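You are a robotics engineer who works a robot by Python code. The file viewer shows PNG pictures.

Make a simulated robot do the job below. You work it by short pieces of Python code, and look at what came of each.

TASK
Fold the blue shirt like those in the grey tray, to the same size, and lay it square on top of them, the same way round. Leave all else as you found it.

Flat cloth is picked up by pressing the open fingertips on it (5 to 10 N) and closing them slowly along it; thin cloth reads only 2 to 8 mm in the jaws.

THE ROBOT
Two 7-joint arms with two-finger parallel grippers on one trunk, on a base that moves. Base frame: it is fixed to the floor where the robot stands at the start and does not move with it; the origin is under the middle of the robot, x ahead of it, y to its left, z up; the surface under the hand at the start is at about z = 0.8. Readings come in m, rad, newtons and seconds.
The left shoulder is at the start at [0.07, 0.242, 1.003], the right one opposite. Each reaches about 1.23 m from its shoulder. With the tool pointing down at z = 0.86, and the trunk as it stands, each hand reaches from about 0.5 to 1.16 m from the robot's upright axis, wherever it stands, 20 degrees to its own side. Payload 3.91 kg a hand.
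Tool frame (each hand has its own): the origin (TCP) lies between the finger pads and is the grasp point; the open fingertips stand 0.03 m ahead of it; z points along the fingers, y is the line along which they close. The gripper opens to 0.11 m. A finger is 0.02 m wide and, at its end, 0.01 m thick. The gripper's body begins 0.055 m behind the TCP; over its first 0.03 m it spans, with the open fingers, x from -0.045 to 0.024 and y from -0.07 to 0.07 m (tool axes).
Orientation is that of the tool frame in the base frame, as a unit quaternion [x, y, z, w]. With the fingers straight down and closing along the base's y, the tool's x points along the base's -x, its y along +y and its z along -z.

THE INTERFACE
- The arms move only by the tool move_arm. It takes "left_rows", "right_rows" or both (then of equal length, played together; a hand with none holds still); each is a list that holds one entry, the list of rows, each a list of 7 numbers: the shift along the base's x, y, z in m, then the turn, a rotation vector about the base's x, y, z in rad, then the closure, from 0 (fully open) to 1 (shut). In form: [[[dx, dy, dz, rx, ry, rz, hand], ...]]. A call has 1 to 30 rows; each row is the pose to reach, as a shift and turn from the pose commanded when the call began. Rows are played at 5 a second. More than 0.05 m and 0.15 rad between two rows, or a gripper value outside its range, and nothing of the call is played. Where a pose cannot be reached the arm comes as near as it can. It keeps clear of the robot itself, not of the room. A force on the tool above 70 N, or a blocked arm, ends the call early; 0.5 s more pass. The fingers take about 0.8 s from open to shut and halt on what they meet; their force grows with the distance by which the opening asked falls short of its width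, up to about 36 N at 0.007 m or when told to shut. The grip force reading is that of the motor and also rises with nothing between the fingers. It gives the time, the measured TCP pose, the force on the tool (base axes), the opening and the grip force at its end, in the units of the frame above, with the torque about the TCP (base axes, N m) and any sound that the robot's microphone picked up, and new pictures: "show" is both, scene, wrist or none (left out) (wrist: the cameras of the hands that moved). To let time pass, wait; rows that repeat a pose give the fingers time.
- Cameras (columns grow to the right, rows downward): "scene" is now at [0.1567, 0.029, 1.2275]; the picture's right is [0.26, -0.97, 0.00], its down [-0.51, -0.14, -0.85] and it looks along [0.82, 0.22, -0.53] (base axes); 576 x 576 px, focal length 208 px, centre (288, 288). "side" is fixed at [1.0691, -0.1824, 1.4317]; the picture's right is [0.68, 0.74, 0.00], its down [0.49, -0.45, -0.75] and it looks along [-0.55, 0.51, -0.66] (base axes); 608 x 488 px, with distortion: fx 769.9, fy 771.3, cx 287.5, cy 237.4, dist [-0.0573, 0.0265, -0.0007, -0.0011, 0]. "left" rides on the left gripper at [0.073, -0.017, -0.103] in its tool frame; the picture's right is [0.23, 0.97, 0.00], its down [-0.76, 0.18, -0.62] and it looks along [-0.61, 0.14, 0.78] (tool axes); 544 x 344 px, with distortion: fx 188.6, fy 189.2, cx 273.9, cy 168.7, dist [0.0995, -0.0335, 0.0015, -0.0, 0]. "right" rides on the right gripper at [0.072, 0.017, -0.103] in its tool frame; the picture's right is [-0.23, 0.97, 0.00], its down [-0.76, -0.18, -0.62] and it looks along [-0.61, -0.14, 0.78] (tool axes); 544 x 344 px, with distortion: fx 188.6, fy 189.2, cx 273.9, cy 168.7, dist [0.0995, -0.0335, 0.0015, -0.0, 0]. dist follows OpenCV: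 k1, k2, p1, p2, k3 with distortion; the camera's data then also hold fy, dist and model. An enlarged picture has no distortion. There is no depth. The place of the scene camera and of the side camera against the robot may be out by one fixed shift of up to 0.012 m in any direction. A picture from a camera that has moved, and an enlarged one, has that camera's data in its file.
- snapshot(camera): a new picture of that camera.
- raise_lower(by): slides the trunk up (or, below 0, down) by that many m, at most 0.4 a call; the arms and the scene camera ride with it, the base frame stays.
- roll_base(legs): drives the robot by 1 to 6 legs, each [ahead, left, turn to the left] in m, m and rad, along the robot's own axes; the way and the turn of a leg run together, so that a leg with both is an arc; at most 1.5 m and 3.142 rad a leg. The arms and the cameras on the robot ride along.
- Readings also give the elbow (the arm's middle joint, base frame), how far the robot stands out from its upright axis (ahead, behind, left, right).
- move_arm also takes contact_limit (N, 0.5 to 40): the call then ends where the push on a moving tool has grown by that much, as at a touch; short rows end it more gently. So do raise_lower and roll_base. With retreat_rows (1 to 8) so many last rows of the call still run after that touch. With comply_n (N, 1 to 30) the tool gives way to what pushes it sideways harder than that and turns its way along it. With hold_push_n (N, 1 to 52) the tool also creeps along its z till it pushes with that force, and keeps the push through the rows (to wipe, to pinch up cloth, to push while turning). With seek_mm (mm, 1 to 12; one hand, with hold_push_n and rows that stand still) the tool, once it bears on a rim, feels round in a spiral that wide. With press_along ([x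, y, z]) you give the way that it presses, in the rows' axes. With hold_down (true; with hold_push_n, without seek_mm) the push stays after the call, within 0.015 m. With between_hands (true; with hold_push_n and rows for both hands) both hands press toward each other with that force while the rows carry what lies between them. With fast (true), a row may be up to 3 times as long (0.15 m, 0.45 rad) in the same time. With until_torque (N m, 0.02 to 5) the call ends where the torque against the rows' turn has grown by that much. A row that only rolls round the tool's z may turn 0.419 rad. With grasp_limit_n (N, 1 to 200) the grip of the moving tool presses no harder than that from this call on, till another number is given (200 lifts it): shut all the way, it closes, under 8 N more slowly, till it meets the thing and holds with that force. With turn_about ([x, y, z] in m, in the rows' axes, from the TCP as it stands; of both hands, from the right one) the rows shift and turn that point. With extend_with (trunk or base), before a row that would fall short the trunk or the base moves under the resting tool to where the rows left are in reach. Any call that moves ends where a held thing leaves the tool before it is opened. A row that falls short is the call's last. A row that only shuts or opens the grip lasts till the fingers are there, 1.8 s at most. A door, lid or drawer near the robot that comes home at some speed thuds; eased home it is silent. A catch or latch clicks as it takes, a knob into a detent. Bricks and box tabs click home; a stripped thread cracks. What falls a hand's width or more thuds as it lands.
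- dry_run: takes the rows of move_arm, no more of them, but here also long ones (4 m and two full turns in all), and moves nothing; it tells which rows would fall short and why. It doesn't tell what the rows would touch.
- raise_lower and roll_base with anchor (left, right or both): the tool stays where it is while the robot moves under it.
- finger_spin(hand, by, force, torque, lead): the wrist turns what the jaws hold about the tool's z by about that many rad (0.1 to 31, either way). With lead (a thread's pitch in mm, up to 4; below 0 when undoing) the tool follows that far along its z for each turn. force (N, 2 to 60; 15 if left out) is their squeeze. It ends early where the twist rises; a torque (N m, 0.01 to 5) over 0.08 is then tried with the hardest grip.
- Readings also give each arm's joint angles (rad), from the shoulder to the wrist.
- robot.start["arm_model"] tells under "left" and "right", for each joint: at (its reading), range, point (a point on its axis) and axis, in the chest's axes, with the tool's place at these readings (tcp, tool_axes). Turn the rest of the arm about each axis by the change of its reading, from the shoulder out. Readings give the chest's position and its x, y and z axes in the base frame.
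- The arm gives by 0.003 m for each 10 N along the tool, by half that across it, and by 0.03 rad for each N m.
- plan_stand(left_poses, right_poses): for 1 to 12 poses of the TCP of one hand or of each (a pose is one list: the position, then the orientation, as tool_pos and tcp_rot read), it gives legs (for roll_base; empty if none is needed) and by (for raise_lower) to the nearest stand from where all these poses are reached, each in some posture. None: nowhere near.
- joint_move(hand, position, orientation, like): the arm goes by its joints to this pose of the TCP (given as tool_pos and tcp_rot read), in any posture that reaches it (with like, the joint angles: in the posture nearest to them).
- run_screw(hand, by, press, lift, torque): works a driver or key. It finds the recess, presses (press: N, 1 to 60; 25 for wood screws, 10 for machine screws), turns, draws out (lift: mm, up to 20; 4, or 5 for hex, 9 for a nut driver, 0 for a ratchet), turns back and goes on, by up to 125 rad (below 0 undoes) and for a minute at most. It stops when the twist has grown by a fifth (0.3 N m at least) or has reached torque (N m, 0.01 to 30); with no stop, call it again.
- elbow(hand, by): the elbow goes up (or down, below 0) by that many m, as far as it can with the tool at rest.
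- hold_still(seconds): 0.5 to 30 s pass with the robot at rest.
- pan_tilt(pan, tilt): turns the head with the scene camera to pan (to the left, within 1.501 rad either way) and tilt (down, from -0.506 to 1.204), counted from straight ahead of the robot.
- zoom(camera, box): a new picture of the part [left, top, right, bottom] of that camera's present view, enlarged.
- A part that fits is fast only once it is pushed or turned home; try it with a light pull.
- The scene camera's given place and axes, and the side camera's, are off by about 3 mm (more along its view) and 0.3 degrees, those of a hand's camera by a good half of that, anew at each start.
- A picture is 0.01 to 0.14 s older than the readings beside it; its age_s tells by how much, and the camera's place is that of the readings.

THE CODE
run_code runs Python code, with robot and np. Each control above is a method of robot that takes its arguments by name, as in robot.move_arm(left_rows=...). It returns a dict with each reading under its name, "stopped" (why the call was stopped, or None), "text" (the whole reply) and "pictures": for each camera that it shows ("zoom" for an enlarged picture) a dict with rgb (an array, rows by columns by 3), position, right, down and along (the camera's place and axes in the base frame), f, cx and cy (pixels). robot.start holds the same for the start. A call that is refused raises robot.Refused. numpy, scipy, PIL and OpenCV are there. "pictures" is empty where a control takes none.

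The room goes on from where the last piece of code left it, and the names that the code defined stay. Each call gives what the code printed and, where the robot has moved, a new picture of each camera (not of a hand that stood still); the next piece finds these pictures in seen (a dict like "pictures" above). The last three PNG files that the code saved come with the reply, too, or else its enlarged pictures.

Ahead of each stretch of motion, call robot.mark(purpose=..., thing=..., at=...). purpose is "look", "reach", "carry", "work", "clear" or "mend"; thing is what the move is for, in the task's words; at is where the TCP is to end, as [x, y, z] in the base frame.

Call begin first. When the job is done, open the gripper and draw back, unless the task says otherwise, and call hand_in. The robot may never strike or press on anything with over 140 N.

Request:
begin()

```text
The code runs in /workdir/runs/start0.
time: 0.0
left_tool_pos: [0.5425, 0.4409, 1.0058]
left_tcp_rot: [0.0, 1.0, 0.0, -0.001]
left_ft_force: [0.0, 0.0, 0.0]
left_wrist_torque: [0.0, 0.0, 0.0]
left_finger_gap: 0.11
left_finger_force: 0.1
left_joint angles: [2.503, 1.37, -2.149, 2.197, 1.901, -1.745, 0.805]
left_elbow: [0.169, 0.766, 1.102]
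right_tool_pos: [0.7379, -0.0477, 1.0045]
right_tcp_rot: [0.0, 1.0, -0.001, -0.001]
right_ft_force: [0.0, 0.0, 0.0]
right_wrist_torque: [0.0, 0.0, 0.0]
right_finger_gap: 0.11
right_finger_force: 0.1
right_joint angles: [1.813, 0.571, -1.506, 1.777, -1.335, 1.714, -1.911]
right_elbow: [0.531, -0.503, 1.119]
trunk travel left (down, up): [-0.448, 0.492]
robot x, y, heading: [0.0031, -0.002, 0.004]
stands out: [0.79, 0.27, 0.86, 0.58]
chest position: [0.0082, 0.0026, 1.0018]
chest axes: [[1.0, -0.0001, -0.0081], [0.0001, 1.0, -0.0026], [0.0081, 0.0026, 1.0]]
head pan, tilt: [0.26, 0.548]
at 0 s; pictures: scene, right, left, side
```

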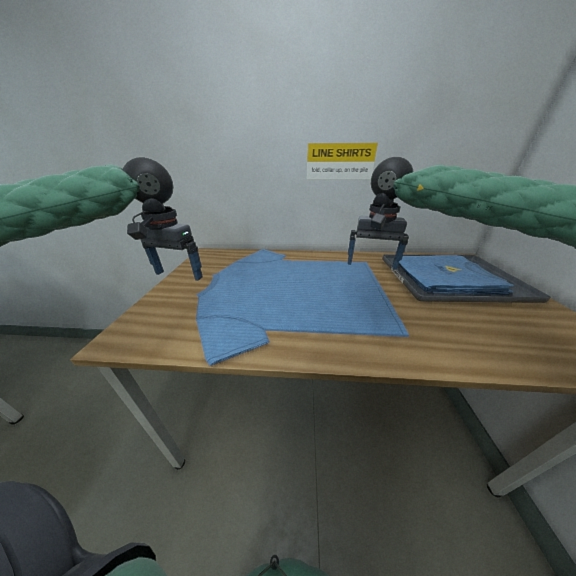

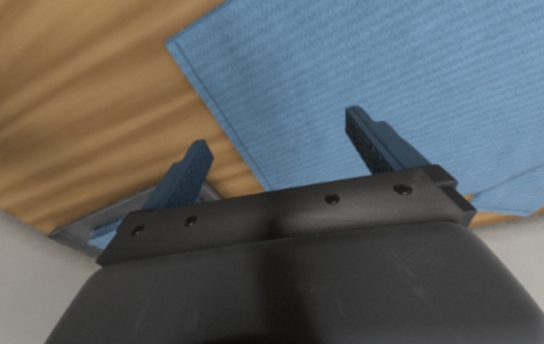

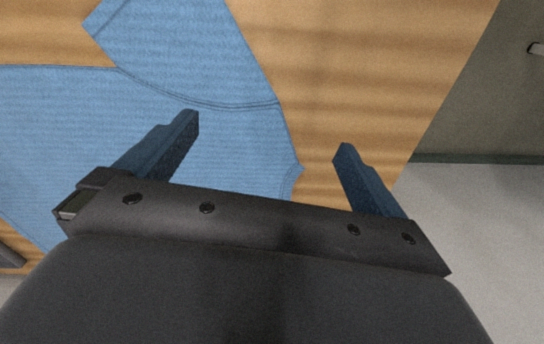

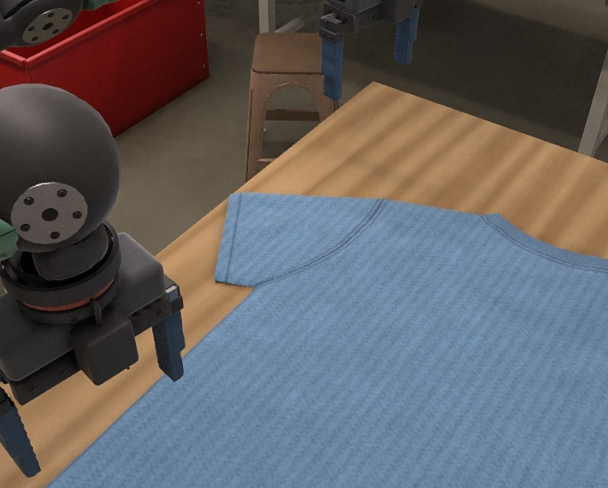

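```python
from PIL import Image
import json
print(robot.start.keys())
for k,v in robot.start['pictures'].items():
    print(k,{a:(b if a!='rgb' else b.shape) for a,b in v.items()})
z1=robot.zoom(camera='scene',box=[370,200,560,390])
z2=robot.zoom(camera='scene',box=[180,190,420,430])
z3=robot.zoom(camera='scene',box=[295,115,390,210])
for i,z in enumerate([z1,z2,z3]):
    p=z['pictures']['zoom']
    print({a:(b if a!='rgb' else b.shape) for a,b in p.items()})
    Image.fromarray(p['rgb']).save(f'z{i}.png')
```

```text
dict_keys(['stopped', 'text', 'time', 'left_tool_pos', 'left_tcp_rot', 'left_ft_force', 'left_wrist_torque', 'left_finger_gap', 'left_finger_force', 'left_joint angles', 'left_elbow', 'right_tool_pos', 'right_tcp_rot', 'right_ft_force', 'right_wrist_torque', 'right_finger_gap', 'right_finger_force', 'right_joint angles', 'right_elbow', 'trunk travel left (down, up)', 'robot x, y, heading', 'stands out', 'chest position', 'chest axes', 'head pan, tilt', 'pictures', 'arm_model'])
scene {'position': array([0.1567, 0.029 , 1.2275]), 'right': array([ 2.574e-01, -9.663e-01,  4.000e-04]), 'down': array([-0.5108, -0.1365, -0.8488]), 'along': array([ 0.8203,  0.2183, -0.5287]), 'f': 208.4, 'cx': 288.0, 'cy': 288.0, 'age_s': 0.023, 'rgb': (576, 576, 3)}
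right {'position': array([ 0.6658, -0.0318,  1.1083]), 'right': array([ 0.2276,  0.9737, -0.0014]), 'down': array([ 0.7621, -0.1773,  0.6227]), 'along': array([ 0.6061, -0.1427, -0.7825]), 'f': 188.6, 'cx': 273.9, 'cy': 168.7, 'fy': 189.2, 'dist': array([ 0.0995, -0.0335,  0.0015, -0.    ,  0.    ]), 'model': 'radial', 'age_s': 0.033, 'rgb': (344, 544, 3)}
left {'position': array([0.4711, 0.4238, 1.1089]), 'right': array([-2.264e-01,  9.740e-01, -7.000e-04]), 'down': array([0.762 , 0.1776, 0.6228]), 'along': array([ 0.6067,  0.1405, -0.7824]), 'f': 188.6, 'cx': 273.9, 'cy': 168.7, 'fy': 189.2, 'dist': array([ 0.0995, -0.0335,  0.0015, -0.    ,  0.    ]), 'model': 'radial', 'age_s': 0.032, 'rgb': (344, 544, 3)}
side {'position': array([ 1.0691, -0.1824,  1.4317]), 'right': array([0.6761, 0.7368, 0.    ]), 'down': array([ 0.4878, -0.4475, -0.7495]), 'along': array([-0.5523,  0.5067, -0.662 ]), 'f': 769.9, 'cx': 287.5, 'cy': 237.4, 'fy': 771.3, 'dist': array([-0.0573,  0.0265, -0.0007, -0.0011,  0.    ]), 'model': 'radial', 'age_s': 0.057, 'rgb': (488, 608, 3)}
{'position': array([0.1567, 0.029 , 1.2275]), 'right': array([ 2.574e-01, -9.663e-01,  4.000e-04]), 'down': array([-0.5108, -0.1365, -0.8488]), 'along': array([ 0.8203,  0.2183, -0.5287]), 'f': 631.8, 'cx': -248.6, 'cy': 266.8, 'age_s': 0.023, 'rgb': (576, 576, 3)}
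{'position': array([0.1567, 0.029 , 1.2275]), 'right': array([ 2.574e-01, -9.663e-01,  4.000e-04]), 'down': array([-0.5108, -0.1365, -0.8488]), 'along': array([ 0.8203,  0.2183, -0.5287]), 'f': 500.2, 'cx': 259.2, 'cy': 235.2, 'age_s': 0.023, 'rgb': (576, 576, 3)}
{'position': array([0.1567, 0.029 , 1.2275]), 'right': array([ 2.574e-01, -9.663e-01,  4.000e-04]), 'down': array([-0.5108, -0.1365, -0.8488]), 'along': array([ 0.8203,  0.2183, -0.5287]), 'f': 1263.6, 'cx': -42.4, 'cy': 1048.9, 'age_s': 0.023, 'rgb': (576, 576, 3)}
at 0 s; pictures: z0.png, z1.png, z2.png
```

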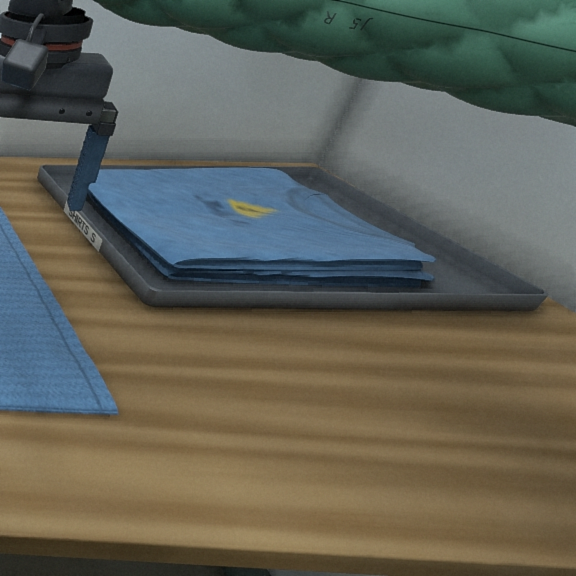

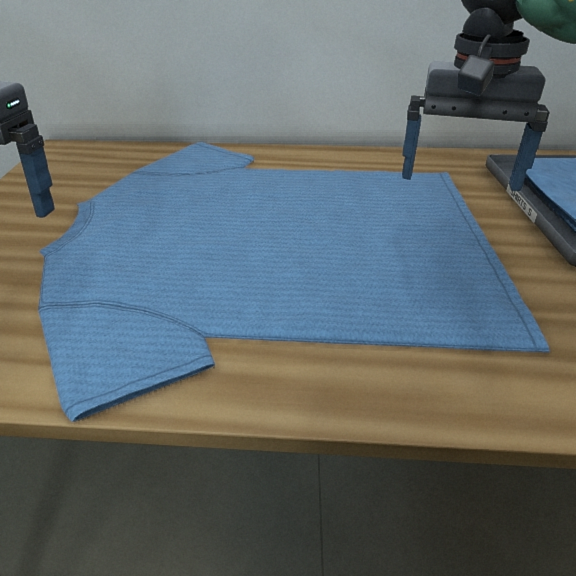

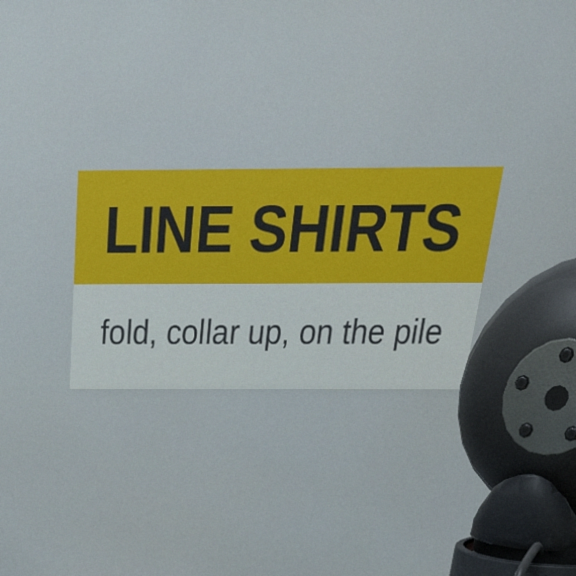

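```python
import cv2
from PIL import ImageDraw
def proj(p,P):
    P=np.asarray(P,float); d=P-p['position']
    x=d@p['right']; y=d@p['down']; z=d@p['along']
    z=np.where(z<1e-3,1e-3,z)
    x=x/z;y=y/z
    if 'dist' in p:
        k1,k2,p1,p2,k3=p['dist']; r2=x*x+y*y
        r2c=np.minimum(r2,3.0)
        rad=1+k1*r2c+k2*r2c**2+k3*r2c**3
        x,y=x*rad+2*p1*x*y+p2*(r2+2*x*x), y*rad+p1*(r2+2*y*y)+2*p2*x*y
    return np.stack([p['f']*x+p['cx'],p.get('fy',p['f'])*y+p['cy']],-1)
def ray(p,u,v):
    if 'dist' in p:
        K=np.array([[p['f'],0,p['cx']],[0,p.get('fy',p['f']),p['cy']],[0,0,1]])
        x,y=cv2.undistortPointsIter(np.array([[[u,v]]],float),K,np.array(p['dist']),None,None,(3,100,1e-9))[0,0]
    else:
        x=(u-p['cx'])/p['f'];y=(v-p['cy'])/p['f']
    d=p['along']+x*p['right']+y*p['down']
    return d/np.linalg.norm(d)
def onz(p,u,v,z):
    d=ray(p,u,v); t=(z-p['position'][2])/d[2]
    return p['position']+t*d
def tri(obs):
    A=np.zeros((3,3));b=np.zeros(3)
    for p,u,v in obs:
        d=ray(p,u,v);M=np.eye(3)-np.outer(d,d);A+=M;b+=M@p['position']
    X=np.linalg.solve(A,b)
    return X,[np.round(proj(p,X)-[u,v],1) for p,u,v in obs]
def top(p,z,x0,x1,y0,y1,s=1000,grid=0.05,name=None):
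    # picture: up=+x, left=+y
    xs=np.arange(x1,x0,-1/s); ys=np.arange(y1,y0,-1/s)
    X,Y=np.meshgrid(xs,ys,indexing='ij')
    P=np.stack([X,Y,np.full_like(X,z)],-1)
    uv=proj(p,P).astype(np.float32)
    im=cv2.remap(p['rgb'],uv[...,0],uv[...,1],cv2.INTER_CUBIC)
    I=Image.fromarray(im)
    if grid:
        d=ImageDraw.Draw(I,'RGBA')
        for x in np.arange(np.ceil(x0/grid)*grid,x1,grid):
            r=(x1-x)*s; d.line([(0,r),(I.width,r)],fill=(255,255,255,60)); d.text((2,r),f'{x:.2f}',fill=(255,255,0))
        for y in np.arange(np.ceil(y0/grid)*grid,y1,grid):
            c=(y1-y)*s; d.line([(c,0),(c,I.height)],fill=(255,255,255,60)); d.text((c+2,2),f'{y:.2f}',fill=(255,255,0))
    if name: I.save(name)
    return I
S=robot.start['pictures']
za=robot.zoom(camera='scene',box=[392,220,520,348])['pictures']['zoom']
zb=z2['pictures']['zoom']
top(zb,0.8,0.4,1.35,-0.3,0.7,name='t0.png')
top(za,0.83,0.65,1.2,-0.7,-0.15,s=1600,name='t1.png')
top(S['side'],0.8,0.4,1.1,-0.1,0.8,name='t2.png')
print(json.dumps(robot.start['arm_model'],default=lambda o:np.asarray(o).tolist()))
```

```text
{"left": {"at": [2.50315, 1.37008, -2.14798, 2.19667, 1.90119, -1.74533, 0.80372], "range": [[-1.15192, 2.96706], [-0.40143, 2.56563], [-2.56563, 2.56563], [0.03491, 2.51327], [-2.86234, 2.86234], [-2.00713, 2.00713], [-3.00197, 3.00197]], "point": [[0.0618, 0.1532, 0.0016], [0.0618, 0.2399, 0.0019], [0.0809, 0.3988, 0.0284], [0.1597, 0.7634, 0.103], [0.2921, 0.6758, 0.1443], [0.5231, 0.4348, 0.2056], [0.524, 0.435, 0.1506]], "axis": [[0.0, -1.0, -0.0026], [-0.8079, -0.0016, 0.5894], [-0.1175, -0.9795, -0.1636], [0.3618, 0.1112, -0.9256], [-0.6807, 0.7099, -0.1808], [-0.7199, -0.6939, -0.0142], [-0.0153, -0.0046, 0.9999]], "slides": [false, false, false, false, false, false, false], "tcp":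 [0.526, 0.4356, 0.0156], "tool_axes": [[-0.9999, 0.0001, -0.0153], [0.0001, 1.0, 0.0046], [0.0153, 0.0046, -0.9999]]}, "right": {"at": [1.81305, 0.57002, -1.5057, 1.77744, -1.3343, 1.71444, -1.91044], "range": [[-1.15192, 2.96706], [-0.40143, 2.56563], [-2.56563, 2.56563], [0.03491, 2.51327], [-2.86234, 2.86234], [-2.00713, 2.00713], [-3.00197, 3.00197]], "point": [[0.0618, -0.1585, 0.0008], [0.0618, -0.2451, 0.0006], [0.1942, -0.3328, 0.0342], [0.5217, -0.5061, 0.12], [0.6075, -0.3703, 0.1534], [0.7187, -0.0538, 0.205], [0.7195, -0.0535, 0.15]], "axis": [[0.0, -1.0, -0.0026], [0.2478, 0.0025, -0.9688], [0.8157, -0.5401, 0.2072], [-0.2813, -0.0573, 0.9579], [0.3275, 0.9326, 0.152], [-0.9428, 0.3331, -0.0124], [0.0146, 0.0043, -0.9999]], "slides": [false, false, false, false, false, false, false], "tcp": [0.7215, -0.053, 0.015], "tool_axes": [[-0.9999, 0.0, -0.0146], [-0.0001, 1.0, 0.0043], [0.0146, 0.0043, -0.9999]]}}
at 0 s; pictures: t0.png, t1.png, t2.png
```

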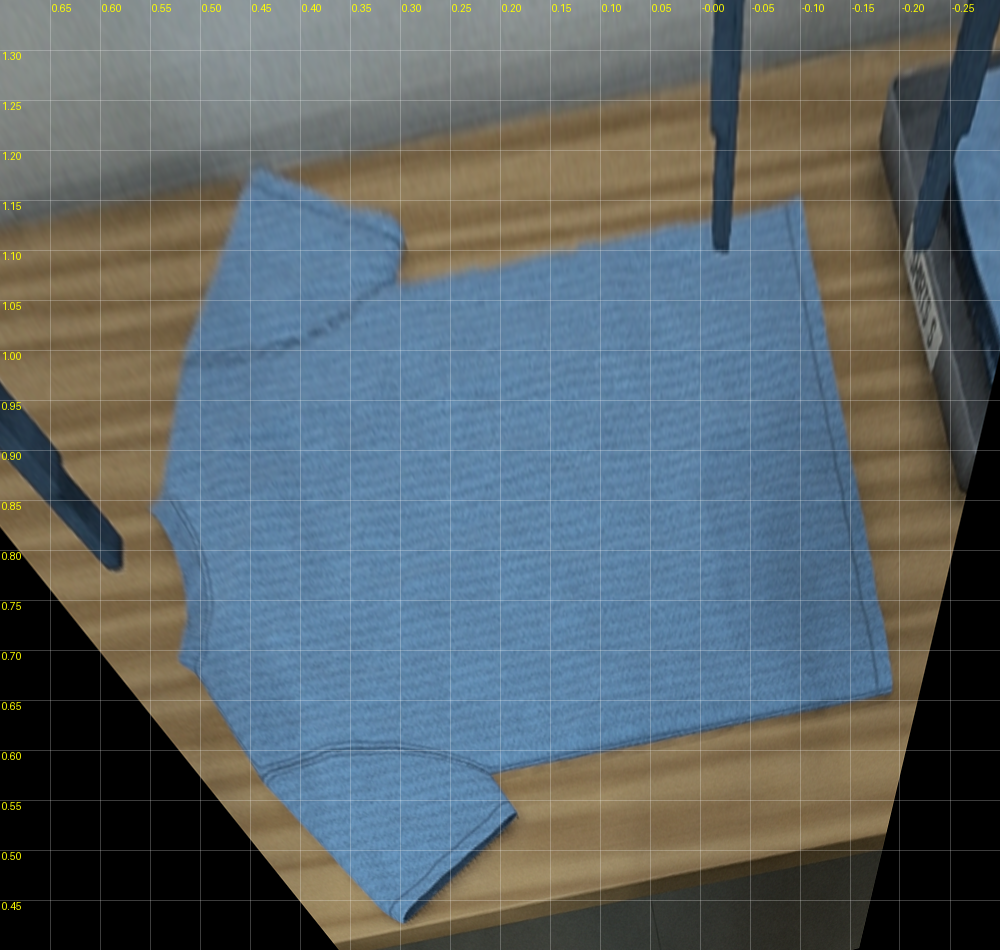

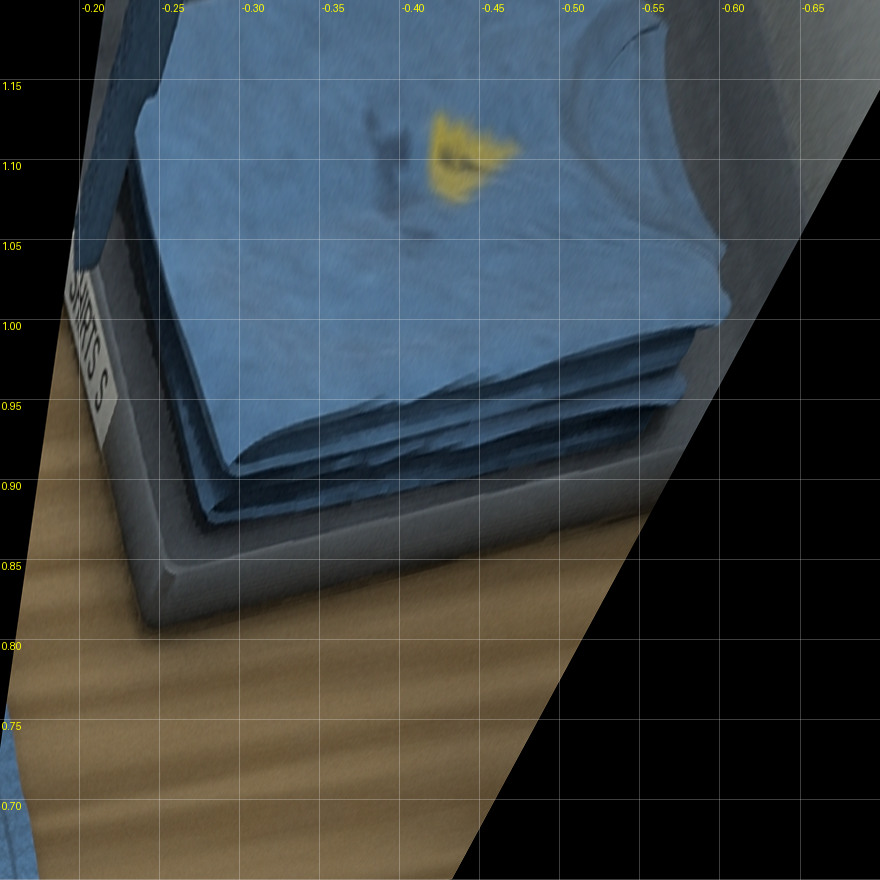

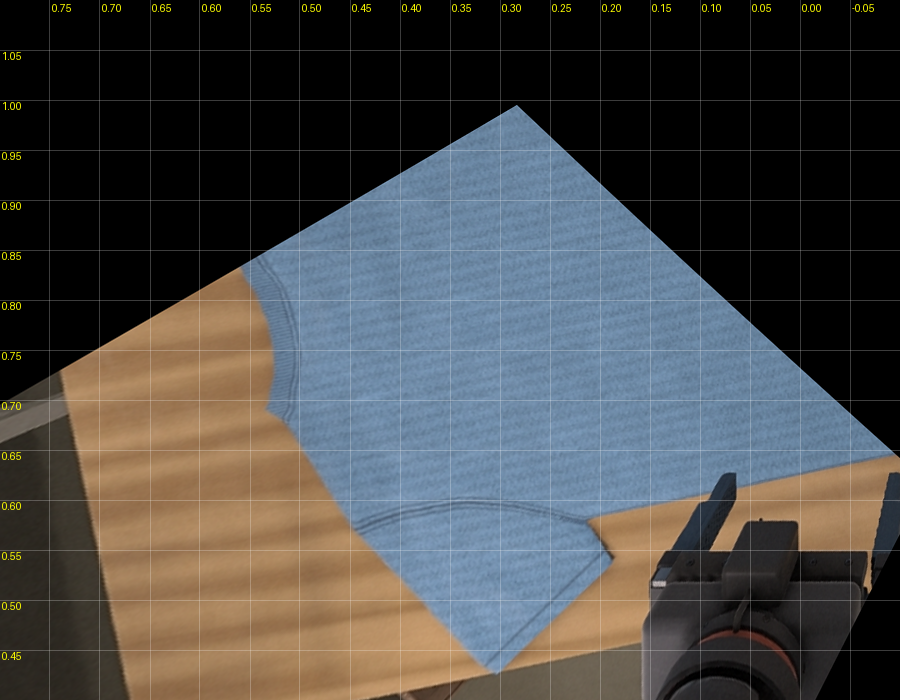

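```python
def Z(cam,box,name=None):
    p=robot.zoom(camera=cam,box=box)['pictures']['zoom']
    if name: Image.fromarray(p['rgb']).resize((p['rgb'].shape[1]*2,p['rgb'].shape[0]*2),Image.BICUBIC).save(name)
    return p
pa=Z('scene',[385,230,481,326],'a.png')
pb=Z('scene',[455,230,551,326],'b.png')
pc=Z('scene',[190,290,286,386],'c.png')
```

```text
at 0 s; pictures: a.png, b.png, c.png
```

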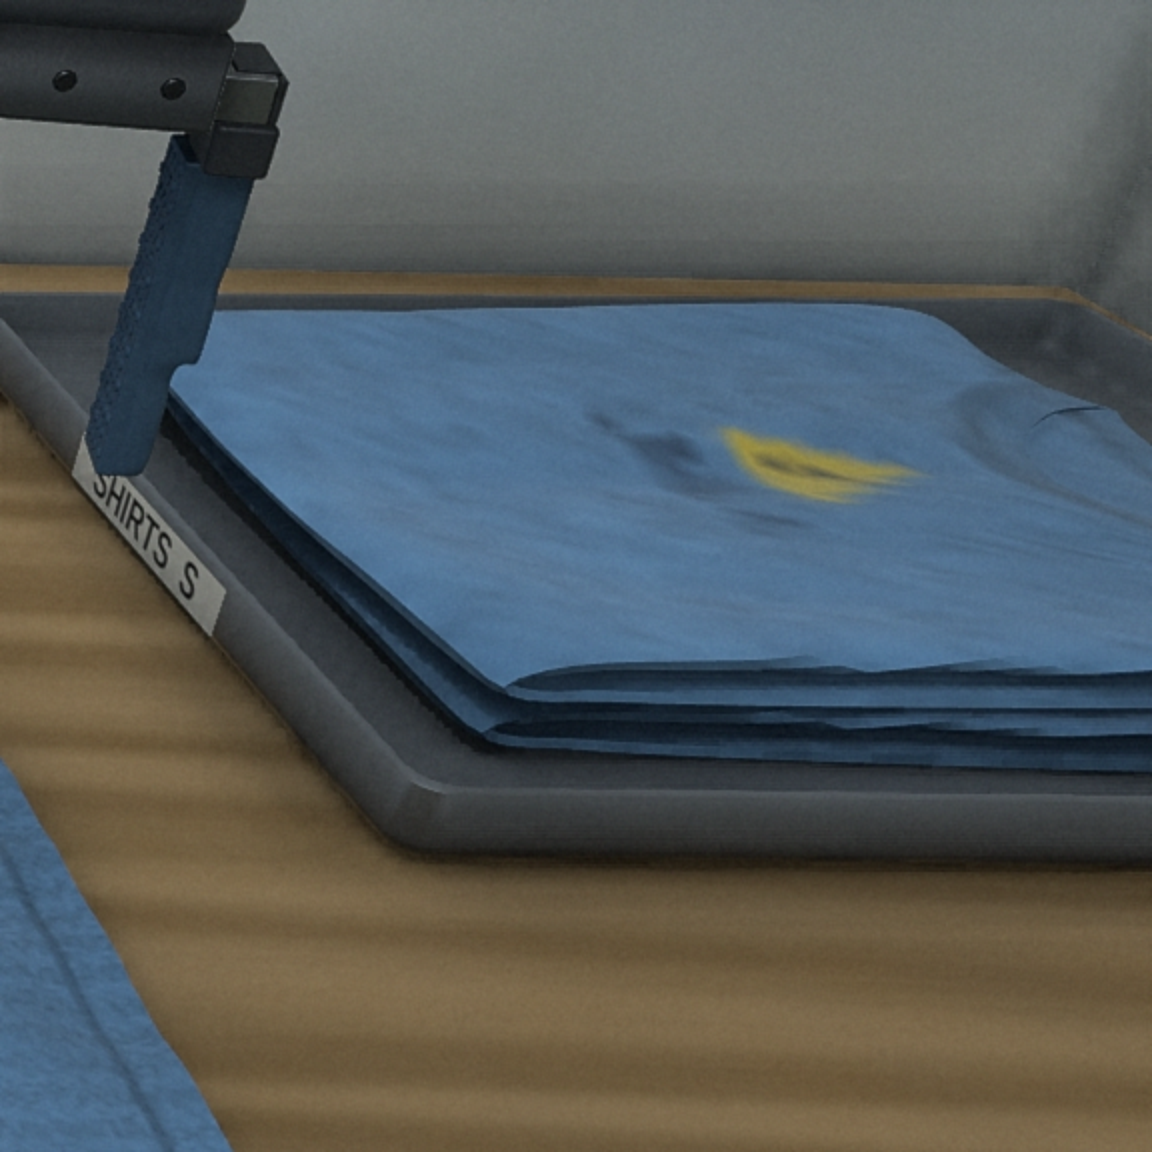

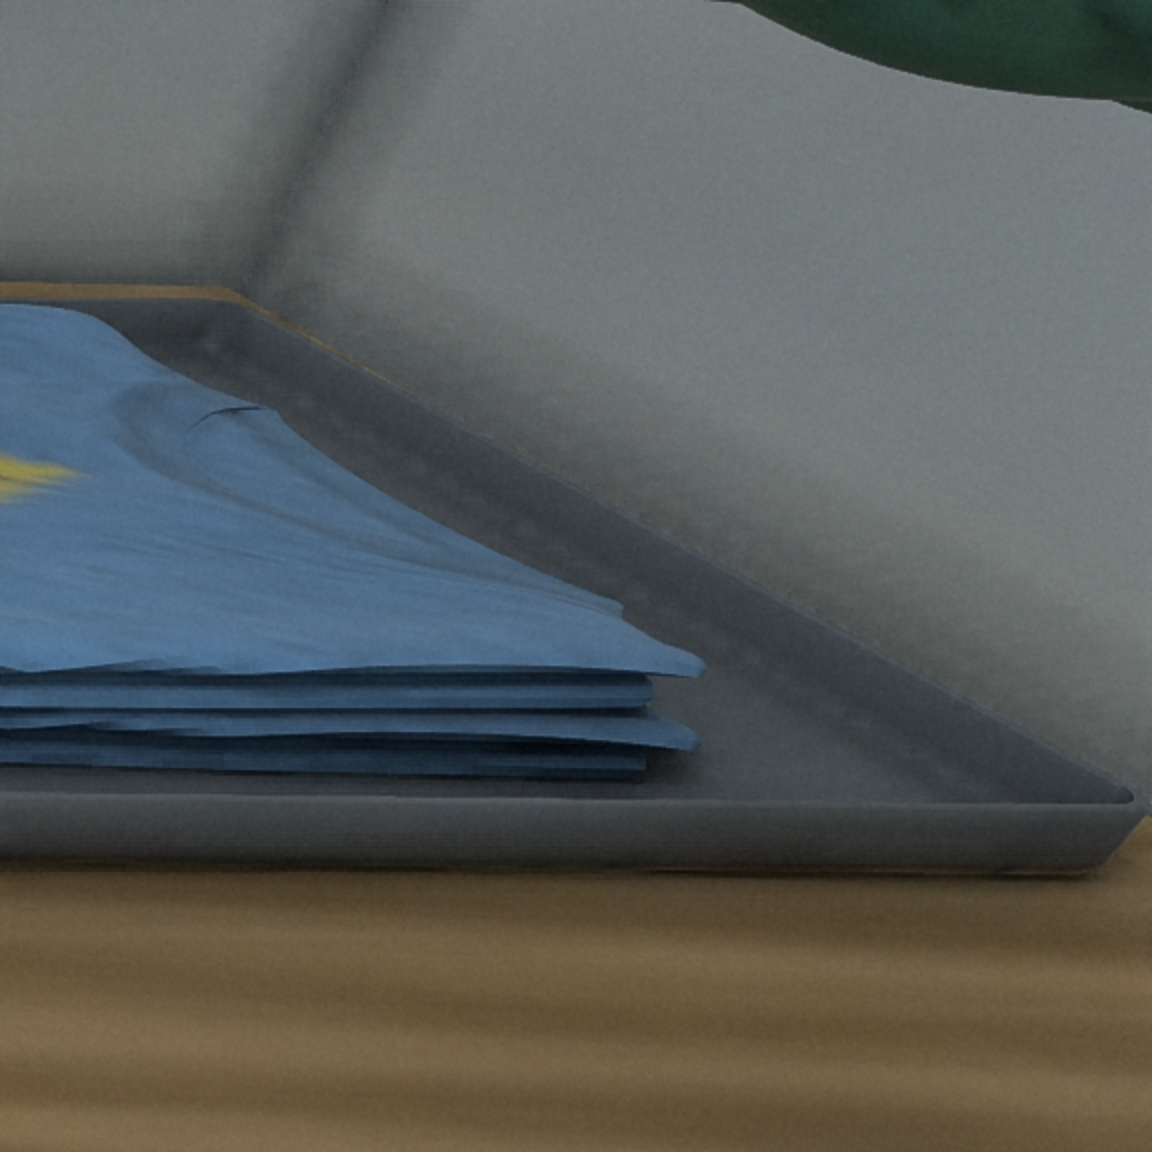

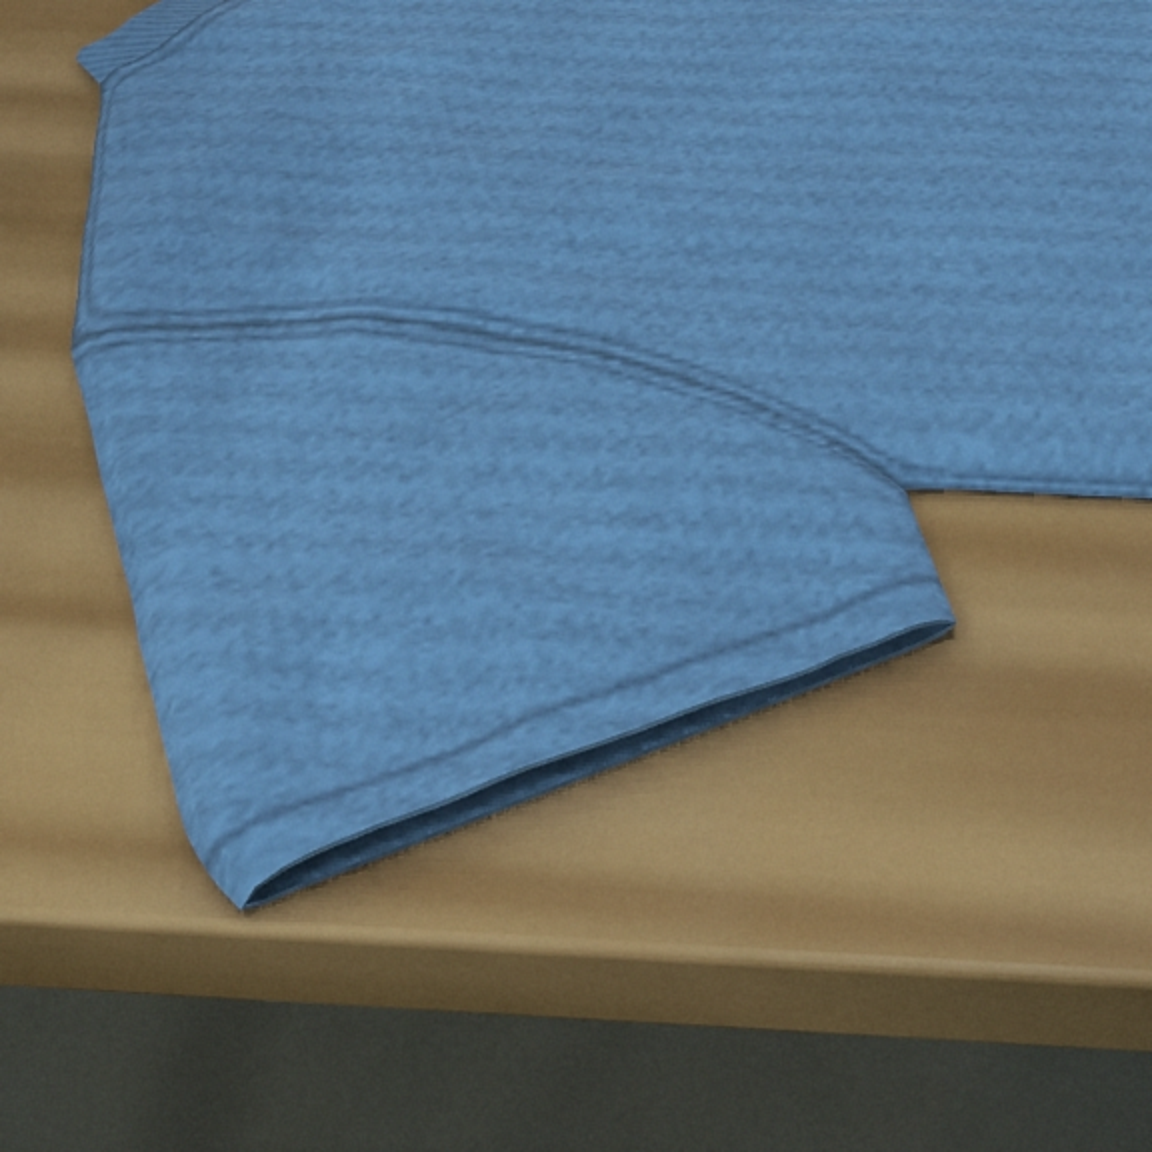

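```python
pr=Z('right',[40,160,220,290],'a.png')
pl=Z('left',[60,0,320,210],'b.png')
pr2=Z('right',[130,0,310,130],'c.png')
print(pr['rgb'].shape,pl['rgb'].shape,pr2['rgb'].shape)
```

```text
(346, 544, 3) (346, 544, 3) (346, 544, 3)
at 0 s; pictures: a.png, b.png, c.png
```

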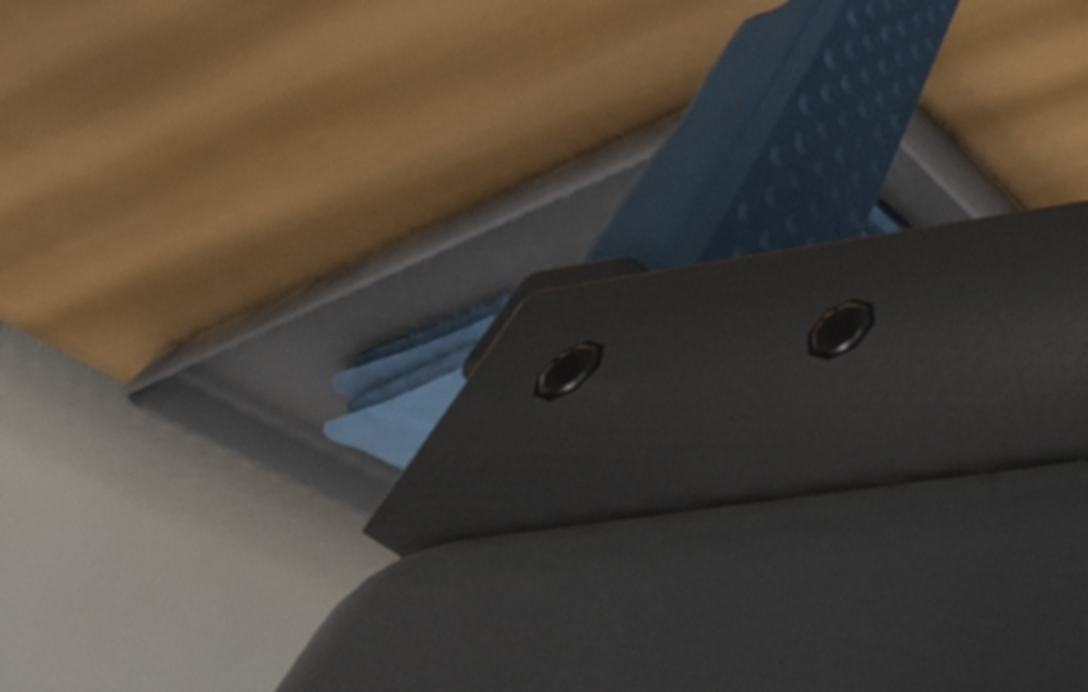

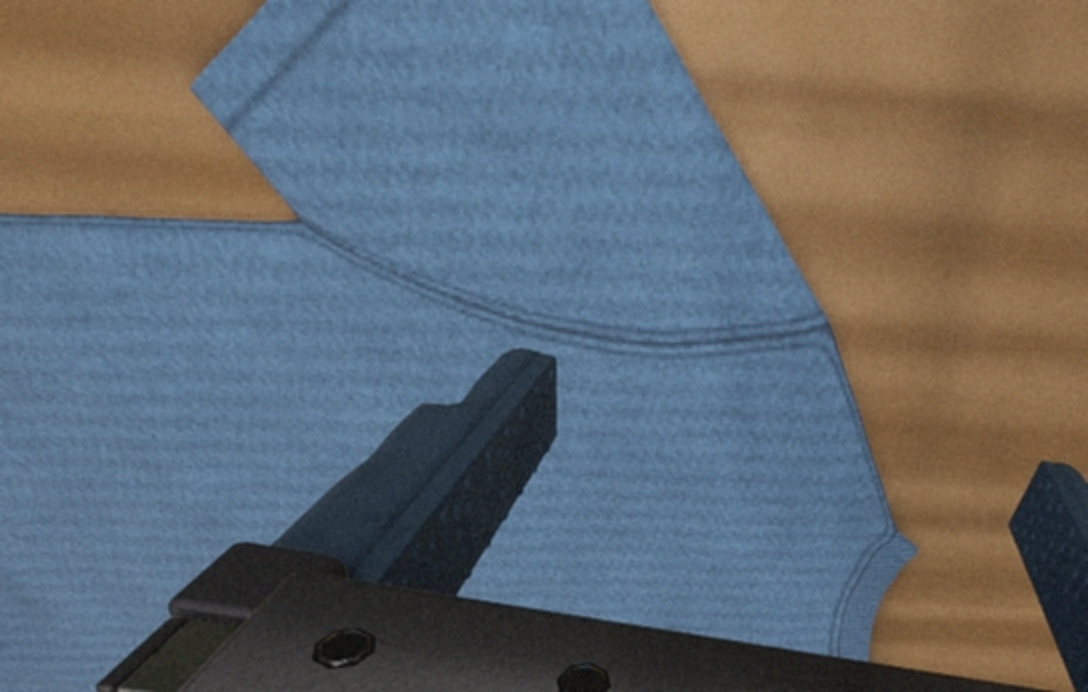

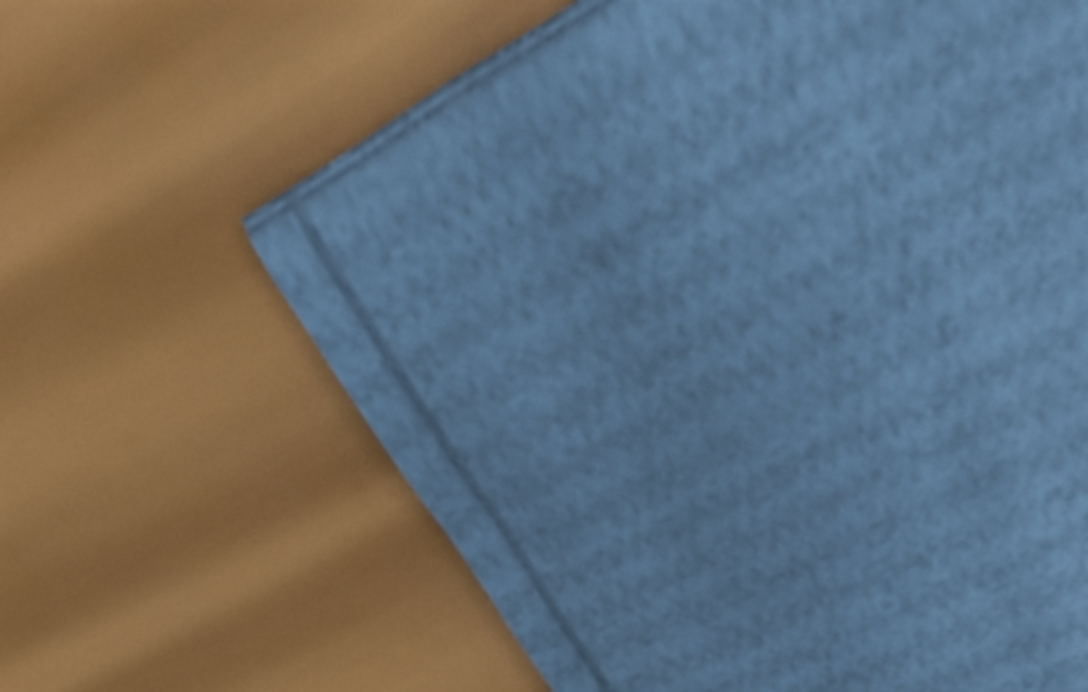

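```python
np.set_printoptions(precision=4,suppress=True,linewidth=150)
h=lambda p,u,v:(p,u/2,v/2)
sd=S['side']
feat={'armpit':[h(pc,906,489),h(pl,300,220),(sd,254,286.5)],
'sleeve_low':[h(pc,955,625),h(pl,191,89),(sd,215,281)],
'shoulder':[h(pc,73,350),h(pl,829,322),(sd,386,199.5)],
'collar':[h(pc,77,58),h(pl,918,550),(sd,499,213)],
'hem':[(zb,549,349),h(pr2,244,222)],
'pile_top_collar':[h(pb,707,668),h(pr,324,430)],
'pile_low_collar':[h(pb,701,742),h(pr,331,380)],
'tray_corner':[h(pb,1140,800),h(pr,127,395)]}
for k,o in feat.items():
    print(k,tri(o))
    if len(o)==3: print('   left+side',tri(o[1:])[0],' scene+side',tri([o[0],o[2]])[0])
    print('   ',[onz(*q,0.803) for q in o])
```

```text
armpit (array([0.5813, 0.2152, 0.7954]), [array([-8.4, -4.4]), array([-6.7, -5.2]), array([1.7, 3.6])])
   left+side [0.5808 0.2183 0.7978]  scene+side [0.5784 0.2122 0.7983]
    [array([0.5721, 0.2069, 0.803 ]), array([0.5817, 0.2248, 0.803 ]), array([0.5813, 0.2128, 0.803 ])]
sleeve_low (array([0.5414, 0.1872, 0.7956]), [array([-6.3, -3.5]), array([-4.5, -3.6]), array([0.3, 2.6])])
   left+side [0.5413 0.1895 0.7974]  scene+side [0.5398 0.1857 0.7974]
    [array([0.5336, 0.181 , 0.803 ]), array([0.5415, 0.1954, 0.803 ]), array([0.5439, 0.1853, 0.803 ])]
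shoulder (array([0.5746, 0.451 , 0.7938]), [array([-14. ,  -4.2]), array([-5.8, -2.6]), array([1.6, 2.6])])
   left+side [0.5726 0.4543 0.7963]  scene+side [0.5738 0.4448 0.7966]
    [array([0.5648, 0.4329, 0.803 ]), array([0.5726, 0.4561, 0.803 ]), array([0.5766, 0.4443, 0.803 ])]
collar (array([0.6944, 0.5355, 0.7971]), [array([-14.1,  -6.5]), array([-5.6, -3.1]), array([1.6, 2.3])])
   left+side [0.6923 0.5392 0.8002]  scene+side [0.6933 0.5286 0.7986]
    [array([0.6832, 0.5158, 0.803 ]), array([0.6932, 0.5415, 0.803 ]), array([0.6937, 0.5312, 0.803 ])]
hem (array([ 0.664 , -0.1877,  0.7963]), [array([-5. ,  0.6]), array([-10.5,   2.8])])
    [array([ 0.6586, -0.1902,  0.803 ]), array([ 0.6642, -0.1787,  0.803 ])]
pile_top_collar (array([ 1.0225, -0.6187,  0.8184]), [array([-3.8,  3.6]), array([-2.2,  2.6])])
    [array([ 1.0609, -0.6482,  0.803 ]), array([ 1.0377, -0.6435,  0.803 ])]
pile_low_collar (array([ 1.0084, -0.6185,  0.7991]), [array([-4.7,  4.1]), array([-2.7,  3. ])])
    [array([ 1.0069, -0.6183,  0.803 ]), array([ 1.0004, -0.6044,  0.803 ])]
tray_corner (array([ 0.9851, -0.7099,  0.8088]), [array([-4.5,  4. ]), array([-2.6,  2.7])])
    [array([ 1.0024, -0.7259,  0.803 ]), array([ 0.9879, -0.716 ,  0.803 ])]
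at 0 s; pictures: none, as the robot has not moved
```

```python
from scipy.spatial.transform import Rotation as R
st=robot.start
def tipcorners(r,hand):
    P=np.array(r[hand+'_tool_pos']);M=R.from_quat(r[hand+'_tcp_rot']).as_matrix();g=r[hand+'_finger_gap']
    out=[]
    for s in(-1,1):
        out.append([P+M@np.array([x,s*(g/2+t),0.03]) for x,t in[(-.01,0),(.01,0),(.01,.01),(-.01,.01)]])
    return np.array(out)
def overlay(p,polys,sc=2,name=None,col=(255,0,0)):
    I=Image.fromarray(p['rgb']).resize((p['rgb'].shape[1]*sc,p['rgb'].shape[0]*sc),Image.BICUBIC)
    d=ImageDraw.Draw(I)
    for poly in polys:
        uv=proj(p,np.array(poly))*sc
        d.line([tuple(q) for q in uv]+[tuple(uv[0])],fill=col)
    if name:I.save(name)
    return I
polys=list(tipcorners(st,'left'))+list(tipcorners(st,'right'))
q1=Z('scene',[130,220,226,316]);q2=Z('scene',[330,200,426,296]);q3=Z('side',[0,250,300,488]);q4=Z('side',[280,0,440,128])
overlay(q1,polys,2,'a.png');overlay(q2,polys,2,'b.png')
I=Image.new('RGB',(1216,1952));I.paste(overlay(q3,polys),(0,0));I.paste(overlay(q4,polys),(0,976));I.save('c.png')
```

```text
at 0 s; pictures: a.png, b.png, c.png
```

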